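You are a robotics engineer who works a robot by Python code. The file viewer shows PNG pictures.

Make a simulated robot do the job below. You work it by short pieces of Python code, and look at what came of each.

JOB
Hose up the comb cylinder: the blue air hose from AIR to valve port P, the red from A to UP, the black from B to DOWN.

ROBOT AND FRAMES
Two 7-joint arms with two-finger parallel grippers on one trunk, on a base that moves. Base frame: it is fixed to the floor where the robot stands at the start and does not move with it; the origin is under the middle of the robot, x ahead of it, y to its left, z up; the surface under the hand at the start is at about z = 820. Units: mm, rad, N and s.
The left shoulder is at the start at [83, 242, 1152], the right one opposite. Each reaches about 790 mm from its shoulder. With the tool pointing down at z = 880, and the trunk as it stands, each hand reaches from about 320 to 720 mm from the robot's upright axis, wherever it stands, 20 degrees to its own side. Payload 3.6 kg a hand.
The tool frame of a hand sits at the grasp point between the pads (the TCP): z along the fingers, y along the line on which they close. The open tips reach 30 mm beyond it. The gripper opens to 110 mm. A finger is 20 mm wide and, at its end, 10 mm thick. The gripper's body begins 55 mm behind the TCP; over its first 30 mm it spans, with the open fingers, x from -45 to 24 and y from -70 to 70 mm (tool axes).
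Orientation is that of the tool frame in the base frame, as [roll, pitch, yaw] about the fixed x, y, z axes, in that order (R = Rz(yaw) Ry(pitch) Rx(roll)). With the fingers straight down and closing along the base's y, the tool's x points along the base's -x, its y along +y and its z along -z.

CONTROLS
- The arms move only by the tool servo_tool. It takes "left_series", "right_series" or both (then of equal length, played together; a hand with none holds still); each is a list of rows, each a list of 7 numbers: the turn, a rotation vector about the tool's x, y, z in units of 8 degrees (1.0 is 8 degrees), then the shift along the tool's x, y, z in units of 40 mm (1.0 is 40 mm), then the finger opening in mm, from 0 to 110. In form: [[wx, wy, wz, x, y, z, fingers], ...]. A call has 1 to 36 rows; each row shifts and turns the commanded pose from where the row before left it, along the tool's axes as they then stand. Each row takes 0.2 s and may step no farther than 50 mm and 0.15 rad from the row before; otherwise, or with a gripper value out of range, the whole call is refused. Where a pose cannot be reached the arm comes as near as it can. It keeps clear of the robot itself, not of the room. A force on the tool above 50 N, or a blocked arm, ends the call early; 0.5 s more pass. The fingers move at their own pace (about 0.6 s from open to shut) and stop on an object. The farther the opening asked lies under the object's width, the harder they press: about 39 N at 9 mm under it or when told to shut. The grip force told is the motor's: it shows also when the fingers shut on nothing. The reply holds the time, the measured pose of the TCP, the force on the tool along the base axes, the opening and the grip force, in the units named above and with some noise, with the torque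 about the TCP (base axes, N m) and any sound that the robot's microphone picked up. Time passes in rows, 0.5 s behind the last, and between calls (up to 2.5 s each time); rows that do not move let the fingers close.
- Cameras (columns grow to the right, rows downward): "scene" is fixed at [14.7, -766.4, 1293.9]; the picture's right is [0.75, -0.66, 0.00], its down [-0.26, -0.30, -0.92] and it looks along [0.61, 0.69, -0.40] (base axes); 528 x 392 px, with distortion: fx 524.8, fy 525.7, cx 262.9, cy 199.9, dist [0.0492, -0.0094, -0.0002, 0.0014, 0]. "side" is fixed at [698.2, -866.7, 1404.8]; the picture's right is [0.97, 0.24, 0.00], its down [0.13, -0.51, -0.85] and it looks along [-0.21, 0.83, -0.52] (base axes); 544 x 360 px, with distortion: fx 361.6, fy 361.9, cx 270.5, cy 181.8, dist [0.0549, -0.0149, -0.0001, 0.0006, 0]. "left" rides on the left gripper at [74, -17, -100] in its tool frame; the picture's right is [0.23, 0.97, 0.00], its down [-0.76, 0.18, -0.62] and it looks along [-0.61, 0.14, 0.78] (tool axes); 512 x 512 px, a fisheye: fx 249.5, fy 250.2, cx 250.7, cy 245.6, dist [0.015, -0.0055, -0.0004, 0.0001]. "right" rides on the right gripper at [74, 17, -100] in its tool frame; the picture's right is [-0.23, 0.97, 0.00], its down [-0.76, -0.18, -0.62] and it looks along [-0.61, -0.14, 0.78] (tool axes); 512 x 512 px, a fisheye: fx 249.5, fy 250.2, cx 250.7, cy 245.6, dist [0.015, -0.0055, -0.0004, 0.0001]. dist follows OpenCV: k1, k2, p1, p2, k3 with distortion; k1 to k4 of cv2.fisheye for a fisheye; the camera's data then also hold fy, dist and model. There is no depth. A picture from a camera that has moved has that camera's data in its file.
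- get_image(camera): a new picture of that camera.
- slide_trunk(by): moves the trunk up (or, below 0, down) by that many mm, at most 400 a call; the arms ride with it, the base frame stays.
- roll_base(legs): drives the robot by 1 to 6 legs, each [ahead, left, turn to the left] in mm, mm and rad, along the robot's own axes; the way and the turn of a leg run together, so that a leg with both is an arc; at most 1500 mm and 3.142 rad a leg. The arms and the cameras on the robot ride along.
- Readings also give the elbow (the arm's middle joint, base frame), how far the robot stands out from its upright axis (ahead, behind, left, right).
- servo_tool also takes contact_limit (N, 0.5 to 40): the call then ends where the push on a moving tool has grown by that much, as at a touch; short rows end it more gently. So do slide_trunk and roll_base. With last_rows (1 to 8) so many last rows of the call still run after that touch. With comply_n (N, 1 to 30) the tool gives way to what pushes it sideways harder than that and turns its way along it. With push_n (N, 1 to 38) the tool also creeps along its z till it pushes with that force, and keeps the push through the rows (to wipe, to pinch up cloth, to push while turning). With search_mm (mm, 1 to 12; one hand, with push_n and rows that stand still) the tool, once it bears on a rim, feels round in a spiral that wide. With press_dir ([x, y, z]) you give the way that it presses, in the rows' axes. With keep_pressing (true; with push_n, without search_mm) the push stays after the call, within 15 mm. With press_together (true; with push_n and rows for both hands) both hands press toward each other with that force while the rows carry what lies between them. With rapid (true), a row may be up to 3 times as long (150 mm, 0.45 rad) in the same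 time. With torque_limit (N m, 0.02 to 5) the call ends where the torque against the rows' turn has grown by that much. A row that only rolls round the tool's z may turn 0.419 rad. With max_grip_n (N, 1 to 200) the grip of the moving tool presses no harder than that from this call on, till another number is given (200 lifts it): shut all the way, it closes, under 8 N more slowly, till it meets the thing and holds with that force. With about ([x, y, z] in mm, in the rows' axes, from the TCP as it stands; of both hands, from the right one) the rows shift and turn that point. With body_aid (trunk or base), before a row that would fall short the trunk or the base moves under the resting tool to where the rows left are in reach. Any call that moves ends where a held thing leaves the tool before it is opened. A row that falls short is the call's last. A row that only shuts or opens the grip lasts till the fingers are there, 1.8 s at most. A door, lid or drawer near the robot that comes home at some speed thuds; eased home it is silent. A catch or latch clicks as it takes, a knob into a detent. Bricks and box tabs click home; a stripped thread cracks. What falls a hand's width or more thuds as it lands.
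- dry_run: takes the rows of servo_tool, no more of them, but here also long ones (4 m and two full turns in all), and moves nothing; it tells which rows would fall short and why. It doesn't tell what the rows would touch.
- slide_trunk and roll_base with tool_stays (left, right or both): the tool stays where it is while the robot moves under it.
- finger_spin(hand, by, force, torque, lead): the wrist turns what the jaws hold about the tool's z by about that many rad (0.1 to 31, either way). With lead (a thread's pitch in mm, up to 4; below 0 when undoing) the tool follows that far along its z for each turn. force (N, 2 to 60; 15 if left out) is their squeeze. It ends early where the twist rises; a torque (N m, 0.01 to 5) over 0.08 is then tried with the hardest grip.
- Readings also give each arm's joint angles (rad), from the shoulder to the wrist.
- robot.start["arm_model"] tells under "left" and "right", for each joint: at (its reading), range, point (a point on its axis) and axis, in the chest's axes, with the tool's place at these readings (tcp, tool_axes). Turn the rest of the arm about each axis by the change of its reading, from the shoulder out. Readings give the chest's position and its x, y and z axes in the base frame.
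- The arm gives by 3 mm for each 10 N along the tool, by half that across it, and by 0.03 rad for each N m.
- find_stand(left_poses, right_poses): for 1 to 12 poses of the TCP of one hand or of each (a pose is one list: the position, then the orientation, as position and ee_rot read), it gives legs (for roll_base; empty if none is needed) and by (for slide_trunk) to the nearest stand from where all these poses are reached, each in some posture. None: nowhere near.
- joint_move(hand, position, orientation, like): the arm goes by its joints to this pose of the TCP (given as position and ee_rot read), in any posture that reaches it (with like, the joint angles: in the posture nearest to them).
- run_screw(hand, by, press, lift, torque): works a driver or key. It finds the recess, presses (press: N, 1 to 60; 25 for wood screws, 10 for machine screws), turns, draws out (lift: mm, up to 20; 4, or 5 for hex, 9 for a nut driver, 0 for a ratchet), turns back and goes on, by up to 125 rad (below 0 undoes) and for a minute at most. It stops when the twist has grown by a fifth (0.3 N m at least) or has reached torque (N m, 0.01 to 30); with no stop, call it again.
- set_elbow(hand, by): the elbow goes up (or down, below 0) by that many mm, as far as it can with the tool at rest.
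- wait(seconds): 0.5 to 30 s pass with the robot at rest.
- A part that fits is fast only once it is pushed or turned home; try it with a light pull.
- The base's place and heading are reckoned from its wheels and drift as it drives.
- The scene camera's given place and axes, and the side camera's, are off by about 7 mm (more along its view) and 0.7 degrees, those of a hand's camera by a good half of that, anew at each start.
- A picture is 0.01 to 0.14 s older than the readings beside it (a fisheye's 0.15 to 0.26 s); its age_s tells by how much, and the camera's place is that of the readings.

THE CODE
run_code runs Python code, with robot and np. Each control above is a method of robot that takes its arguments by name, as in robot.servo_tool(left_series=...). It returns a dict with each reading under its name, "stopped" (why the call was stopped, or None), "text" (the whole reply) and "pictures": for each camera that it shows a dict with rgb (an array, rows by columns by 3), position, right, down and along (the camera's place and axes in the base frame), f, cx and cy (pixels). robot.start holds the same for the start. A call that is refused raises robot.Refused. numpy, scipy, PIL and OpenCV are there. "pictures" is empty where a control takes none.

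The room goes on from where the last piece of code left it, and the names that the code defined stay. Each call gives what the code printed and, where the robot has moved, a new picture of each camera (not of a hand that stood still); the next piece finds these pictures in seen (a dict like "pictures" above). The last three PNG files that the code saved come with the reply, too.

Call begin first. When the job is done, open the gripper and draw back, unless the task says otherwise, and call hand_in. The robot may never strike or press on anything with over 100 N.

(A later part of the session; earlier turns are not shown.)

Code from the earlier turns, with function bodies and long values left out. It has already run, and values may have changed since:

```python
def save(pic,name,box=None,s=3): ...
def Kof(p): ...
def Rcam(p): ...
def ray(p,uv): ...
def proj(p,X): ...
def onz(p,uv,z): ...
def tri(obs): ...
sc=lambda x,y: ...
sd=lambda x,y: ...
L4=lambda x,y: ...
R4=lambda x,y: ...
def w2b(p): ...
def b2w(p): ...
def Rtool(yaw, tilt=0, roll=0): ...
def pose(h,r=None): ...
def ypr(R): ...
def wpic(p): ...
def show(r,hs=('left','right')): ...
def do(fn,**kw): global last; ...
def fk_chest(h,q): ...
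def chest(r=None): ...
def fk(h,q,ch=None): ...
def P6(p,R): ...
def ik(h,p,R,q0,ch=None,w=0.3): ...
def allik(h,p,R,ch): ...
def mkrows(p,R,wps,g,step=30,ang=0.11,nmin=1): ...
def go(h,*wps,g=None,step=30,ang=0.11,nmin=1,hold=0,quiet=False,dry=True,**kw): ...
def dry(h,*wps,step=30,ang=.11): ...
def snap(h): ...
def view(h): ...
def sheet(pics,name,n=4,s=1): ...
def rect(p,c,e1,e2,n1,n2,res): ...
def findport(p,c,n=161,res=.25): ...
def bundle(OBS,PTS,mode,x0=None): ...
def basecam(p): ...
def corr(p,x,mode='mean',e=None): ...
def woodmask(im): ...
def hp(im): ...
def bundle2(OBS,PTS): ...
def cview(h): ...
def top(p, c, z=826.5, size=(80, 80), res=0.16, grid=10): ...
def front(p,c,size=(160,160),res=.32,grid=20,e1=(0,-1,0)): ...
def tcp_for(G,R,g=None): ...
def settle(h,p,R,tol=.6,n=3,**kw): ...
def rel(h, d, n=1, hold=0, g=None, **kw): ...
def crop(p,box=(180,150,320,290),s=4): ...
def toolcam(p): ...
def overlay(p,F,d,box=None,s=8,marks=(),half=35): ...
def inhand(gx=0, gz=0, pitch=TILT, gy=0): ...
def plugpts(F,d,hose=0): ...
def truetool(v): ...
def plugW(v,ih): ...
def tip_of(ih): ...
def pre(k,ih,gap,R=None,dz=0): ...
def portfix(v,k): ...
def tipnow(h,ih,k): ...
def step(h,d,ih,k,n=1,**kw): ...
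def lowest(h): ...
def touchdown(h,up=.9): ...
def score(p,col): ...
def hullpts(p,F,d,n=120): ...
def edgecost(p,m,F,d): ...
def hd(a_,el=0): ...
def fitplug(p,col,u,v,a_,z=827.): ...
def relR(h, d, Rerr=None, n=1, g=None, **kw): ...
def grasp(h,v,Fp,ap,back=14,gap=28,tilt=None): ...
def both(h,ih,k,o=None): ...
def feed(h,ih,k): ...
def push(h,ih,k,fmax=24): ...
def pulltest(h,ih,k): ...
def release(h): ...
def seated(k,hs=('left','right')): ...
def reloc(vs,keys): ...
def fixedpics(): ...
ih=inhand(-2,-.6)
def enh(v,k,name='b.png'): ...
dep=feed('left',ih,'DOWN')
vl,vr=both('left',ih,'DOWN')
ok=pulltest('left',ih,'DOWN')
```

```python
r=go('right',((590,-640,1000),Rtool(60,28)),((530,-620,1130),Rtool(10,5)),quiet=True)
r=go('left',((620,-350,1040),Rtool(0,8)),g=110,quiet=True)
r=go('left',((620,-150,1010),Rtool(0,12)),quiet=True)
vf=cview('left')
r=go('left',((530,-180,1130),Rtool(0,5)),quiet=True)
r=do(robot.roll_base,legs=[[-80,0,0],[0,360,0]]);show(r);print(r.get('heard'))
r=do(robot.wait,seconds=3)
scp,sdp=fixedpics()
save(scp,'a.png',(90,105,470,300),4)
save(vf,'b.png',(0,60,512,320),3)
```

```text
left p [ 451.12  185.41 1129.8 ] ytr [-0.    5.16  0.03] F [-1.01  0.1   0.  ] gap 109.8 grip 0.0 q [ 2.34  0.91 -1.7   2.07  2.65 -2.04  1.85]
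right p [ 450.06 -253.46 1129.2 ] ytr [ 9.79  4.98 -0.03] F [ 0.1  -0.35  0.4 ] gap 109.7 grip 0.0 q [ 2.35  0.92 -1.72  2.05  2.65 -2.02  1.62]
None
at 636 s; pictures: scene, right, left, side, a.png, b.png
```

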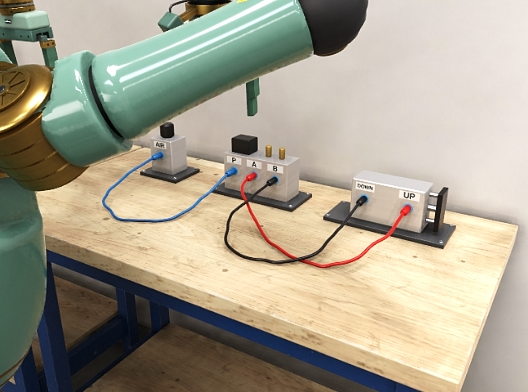

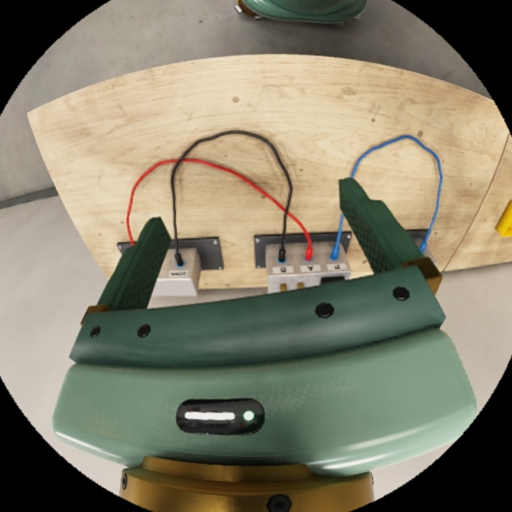

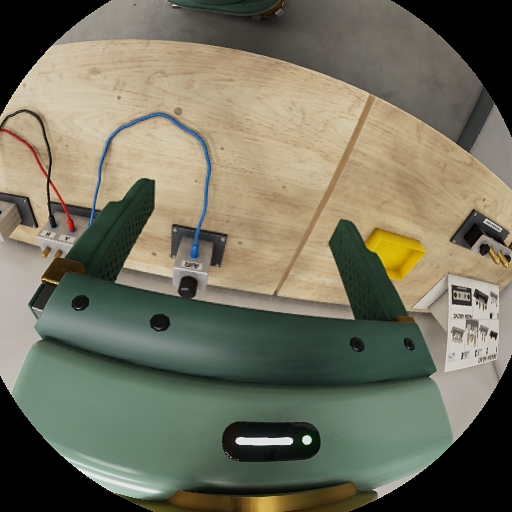

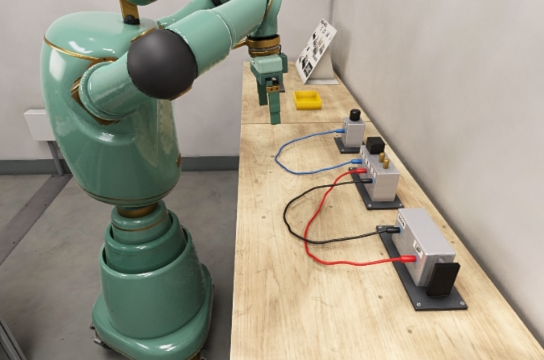

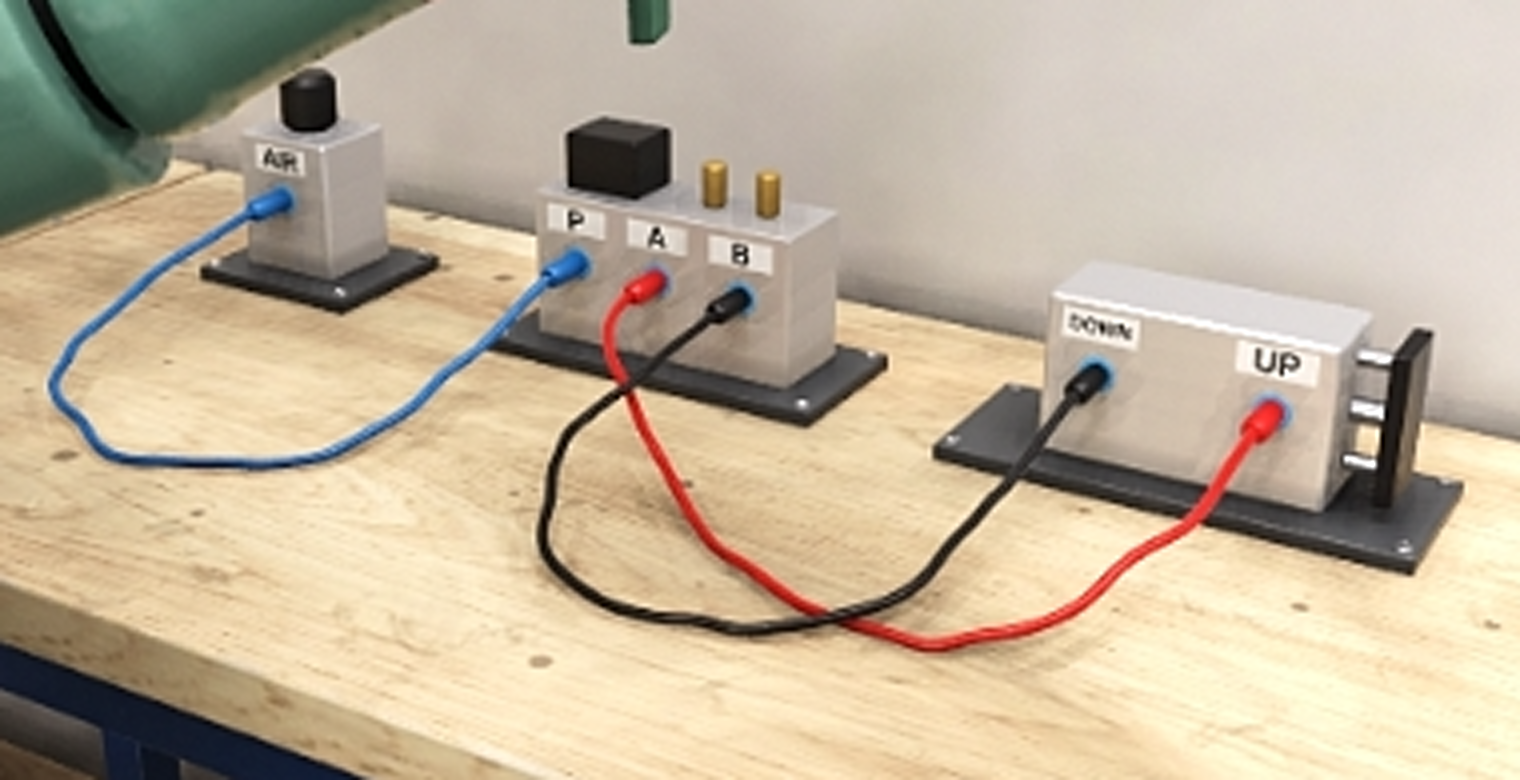

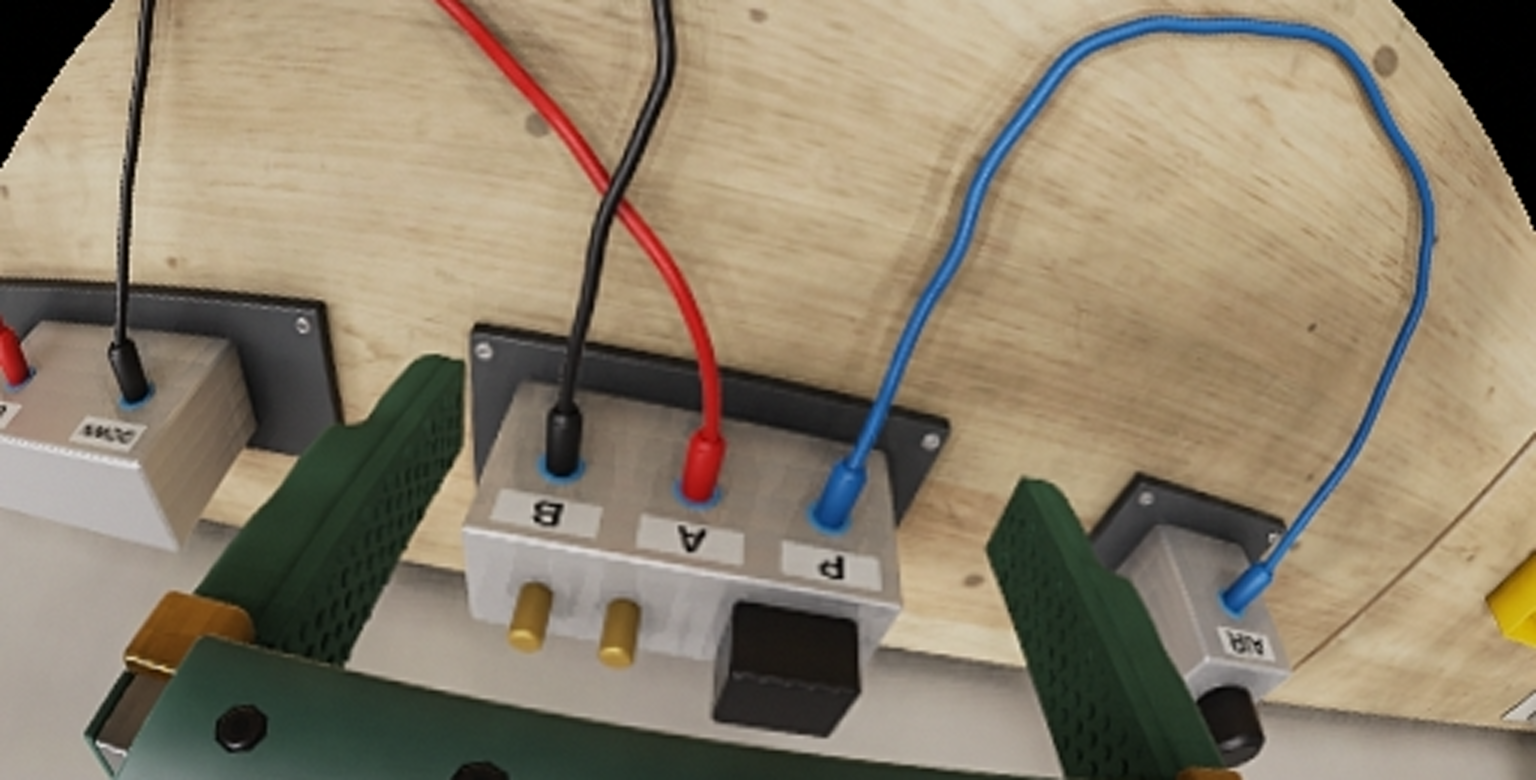

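Request:
hand_in()

```text
Handed in.
```

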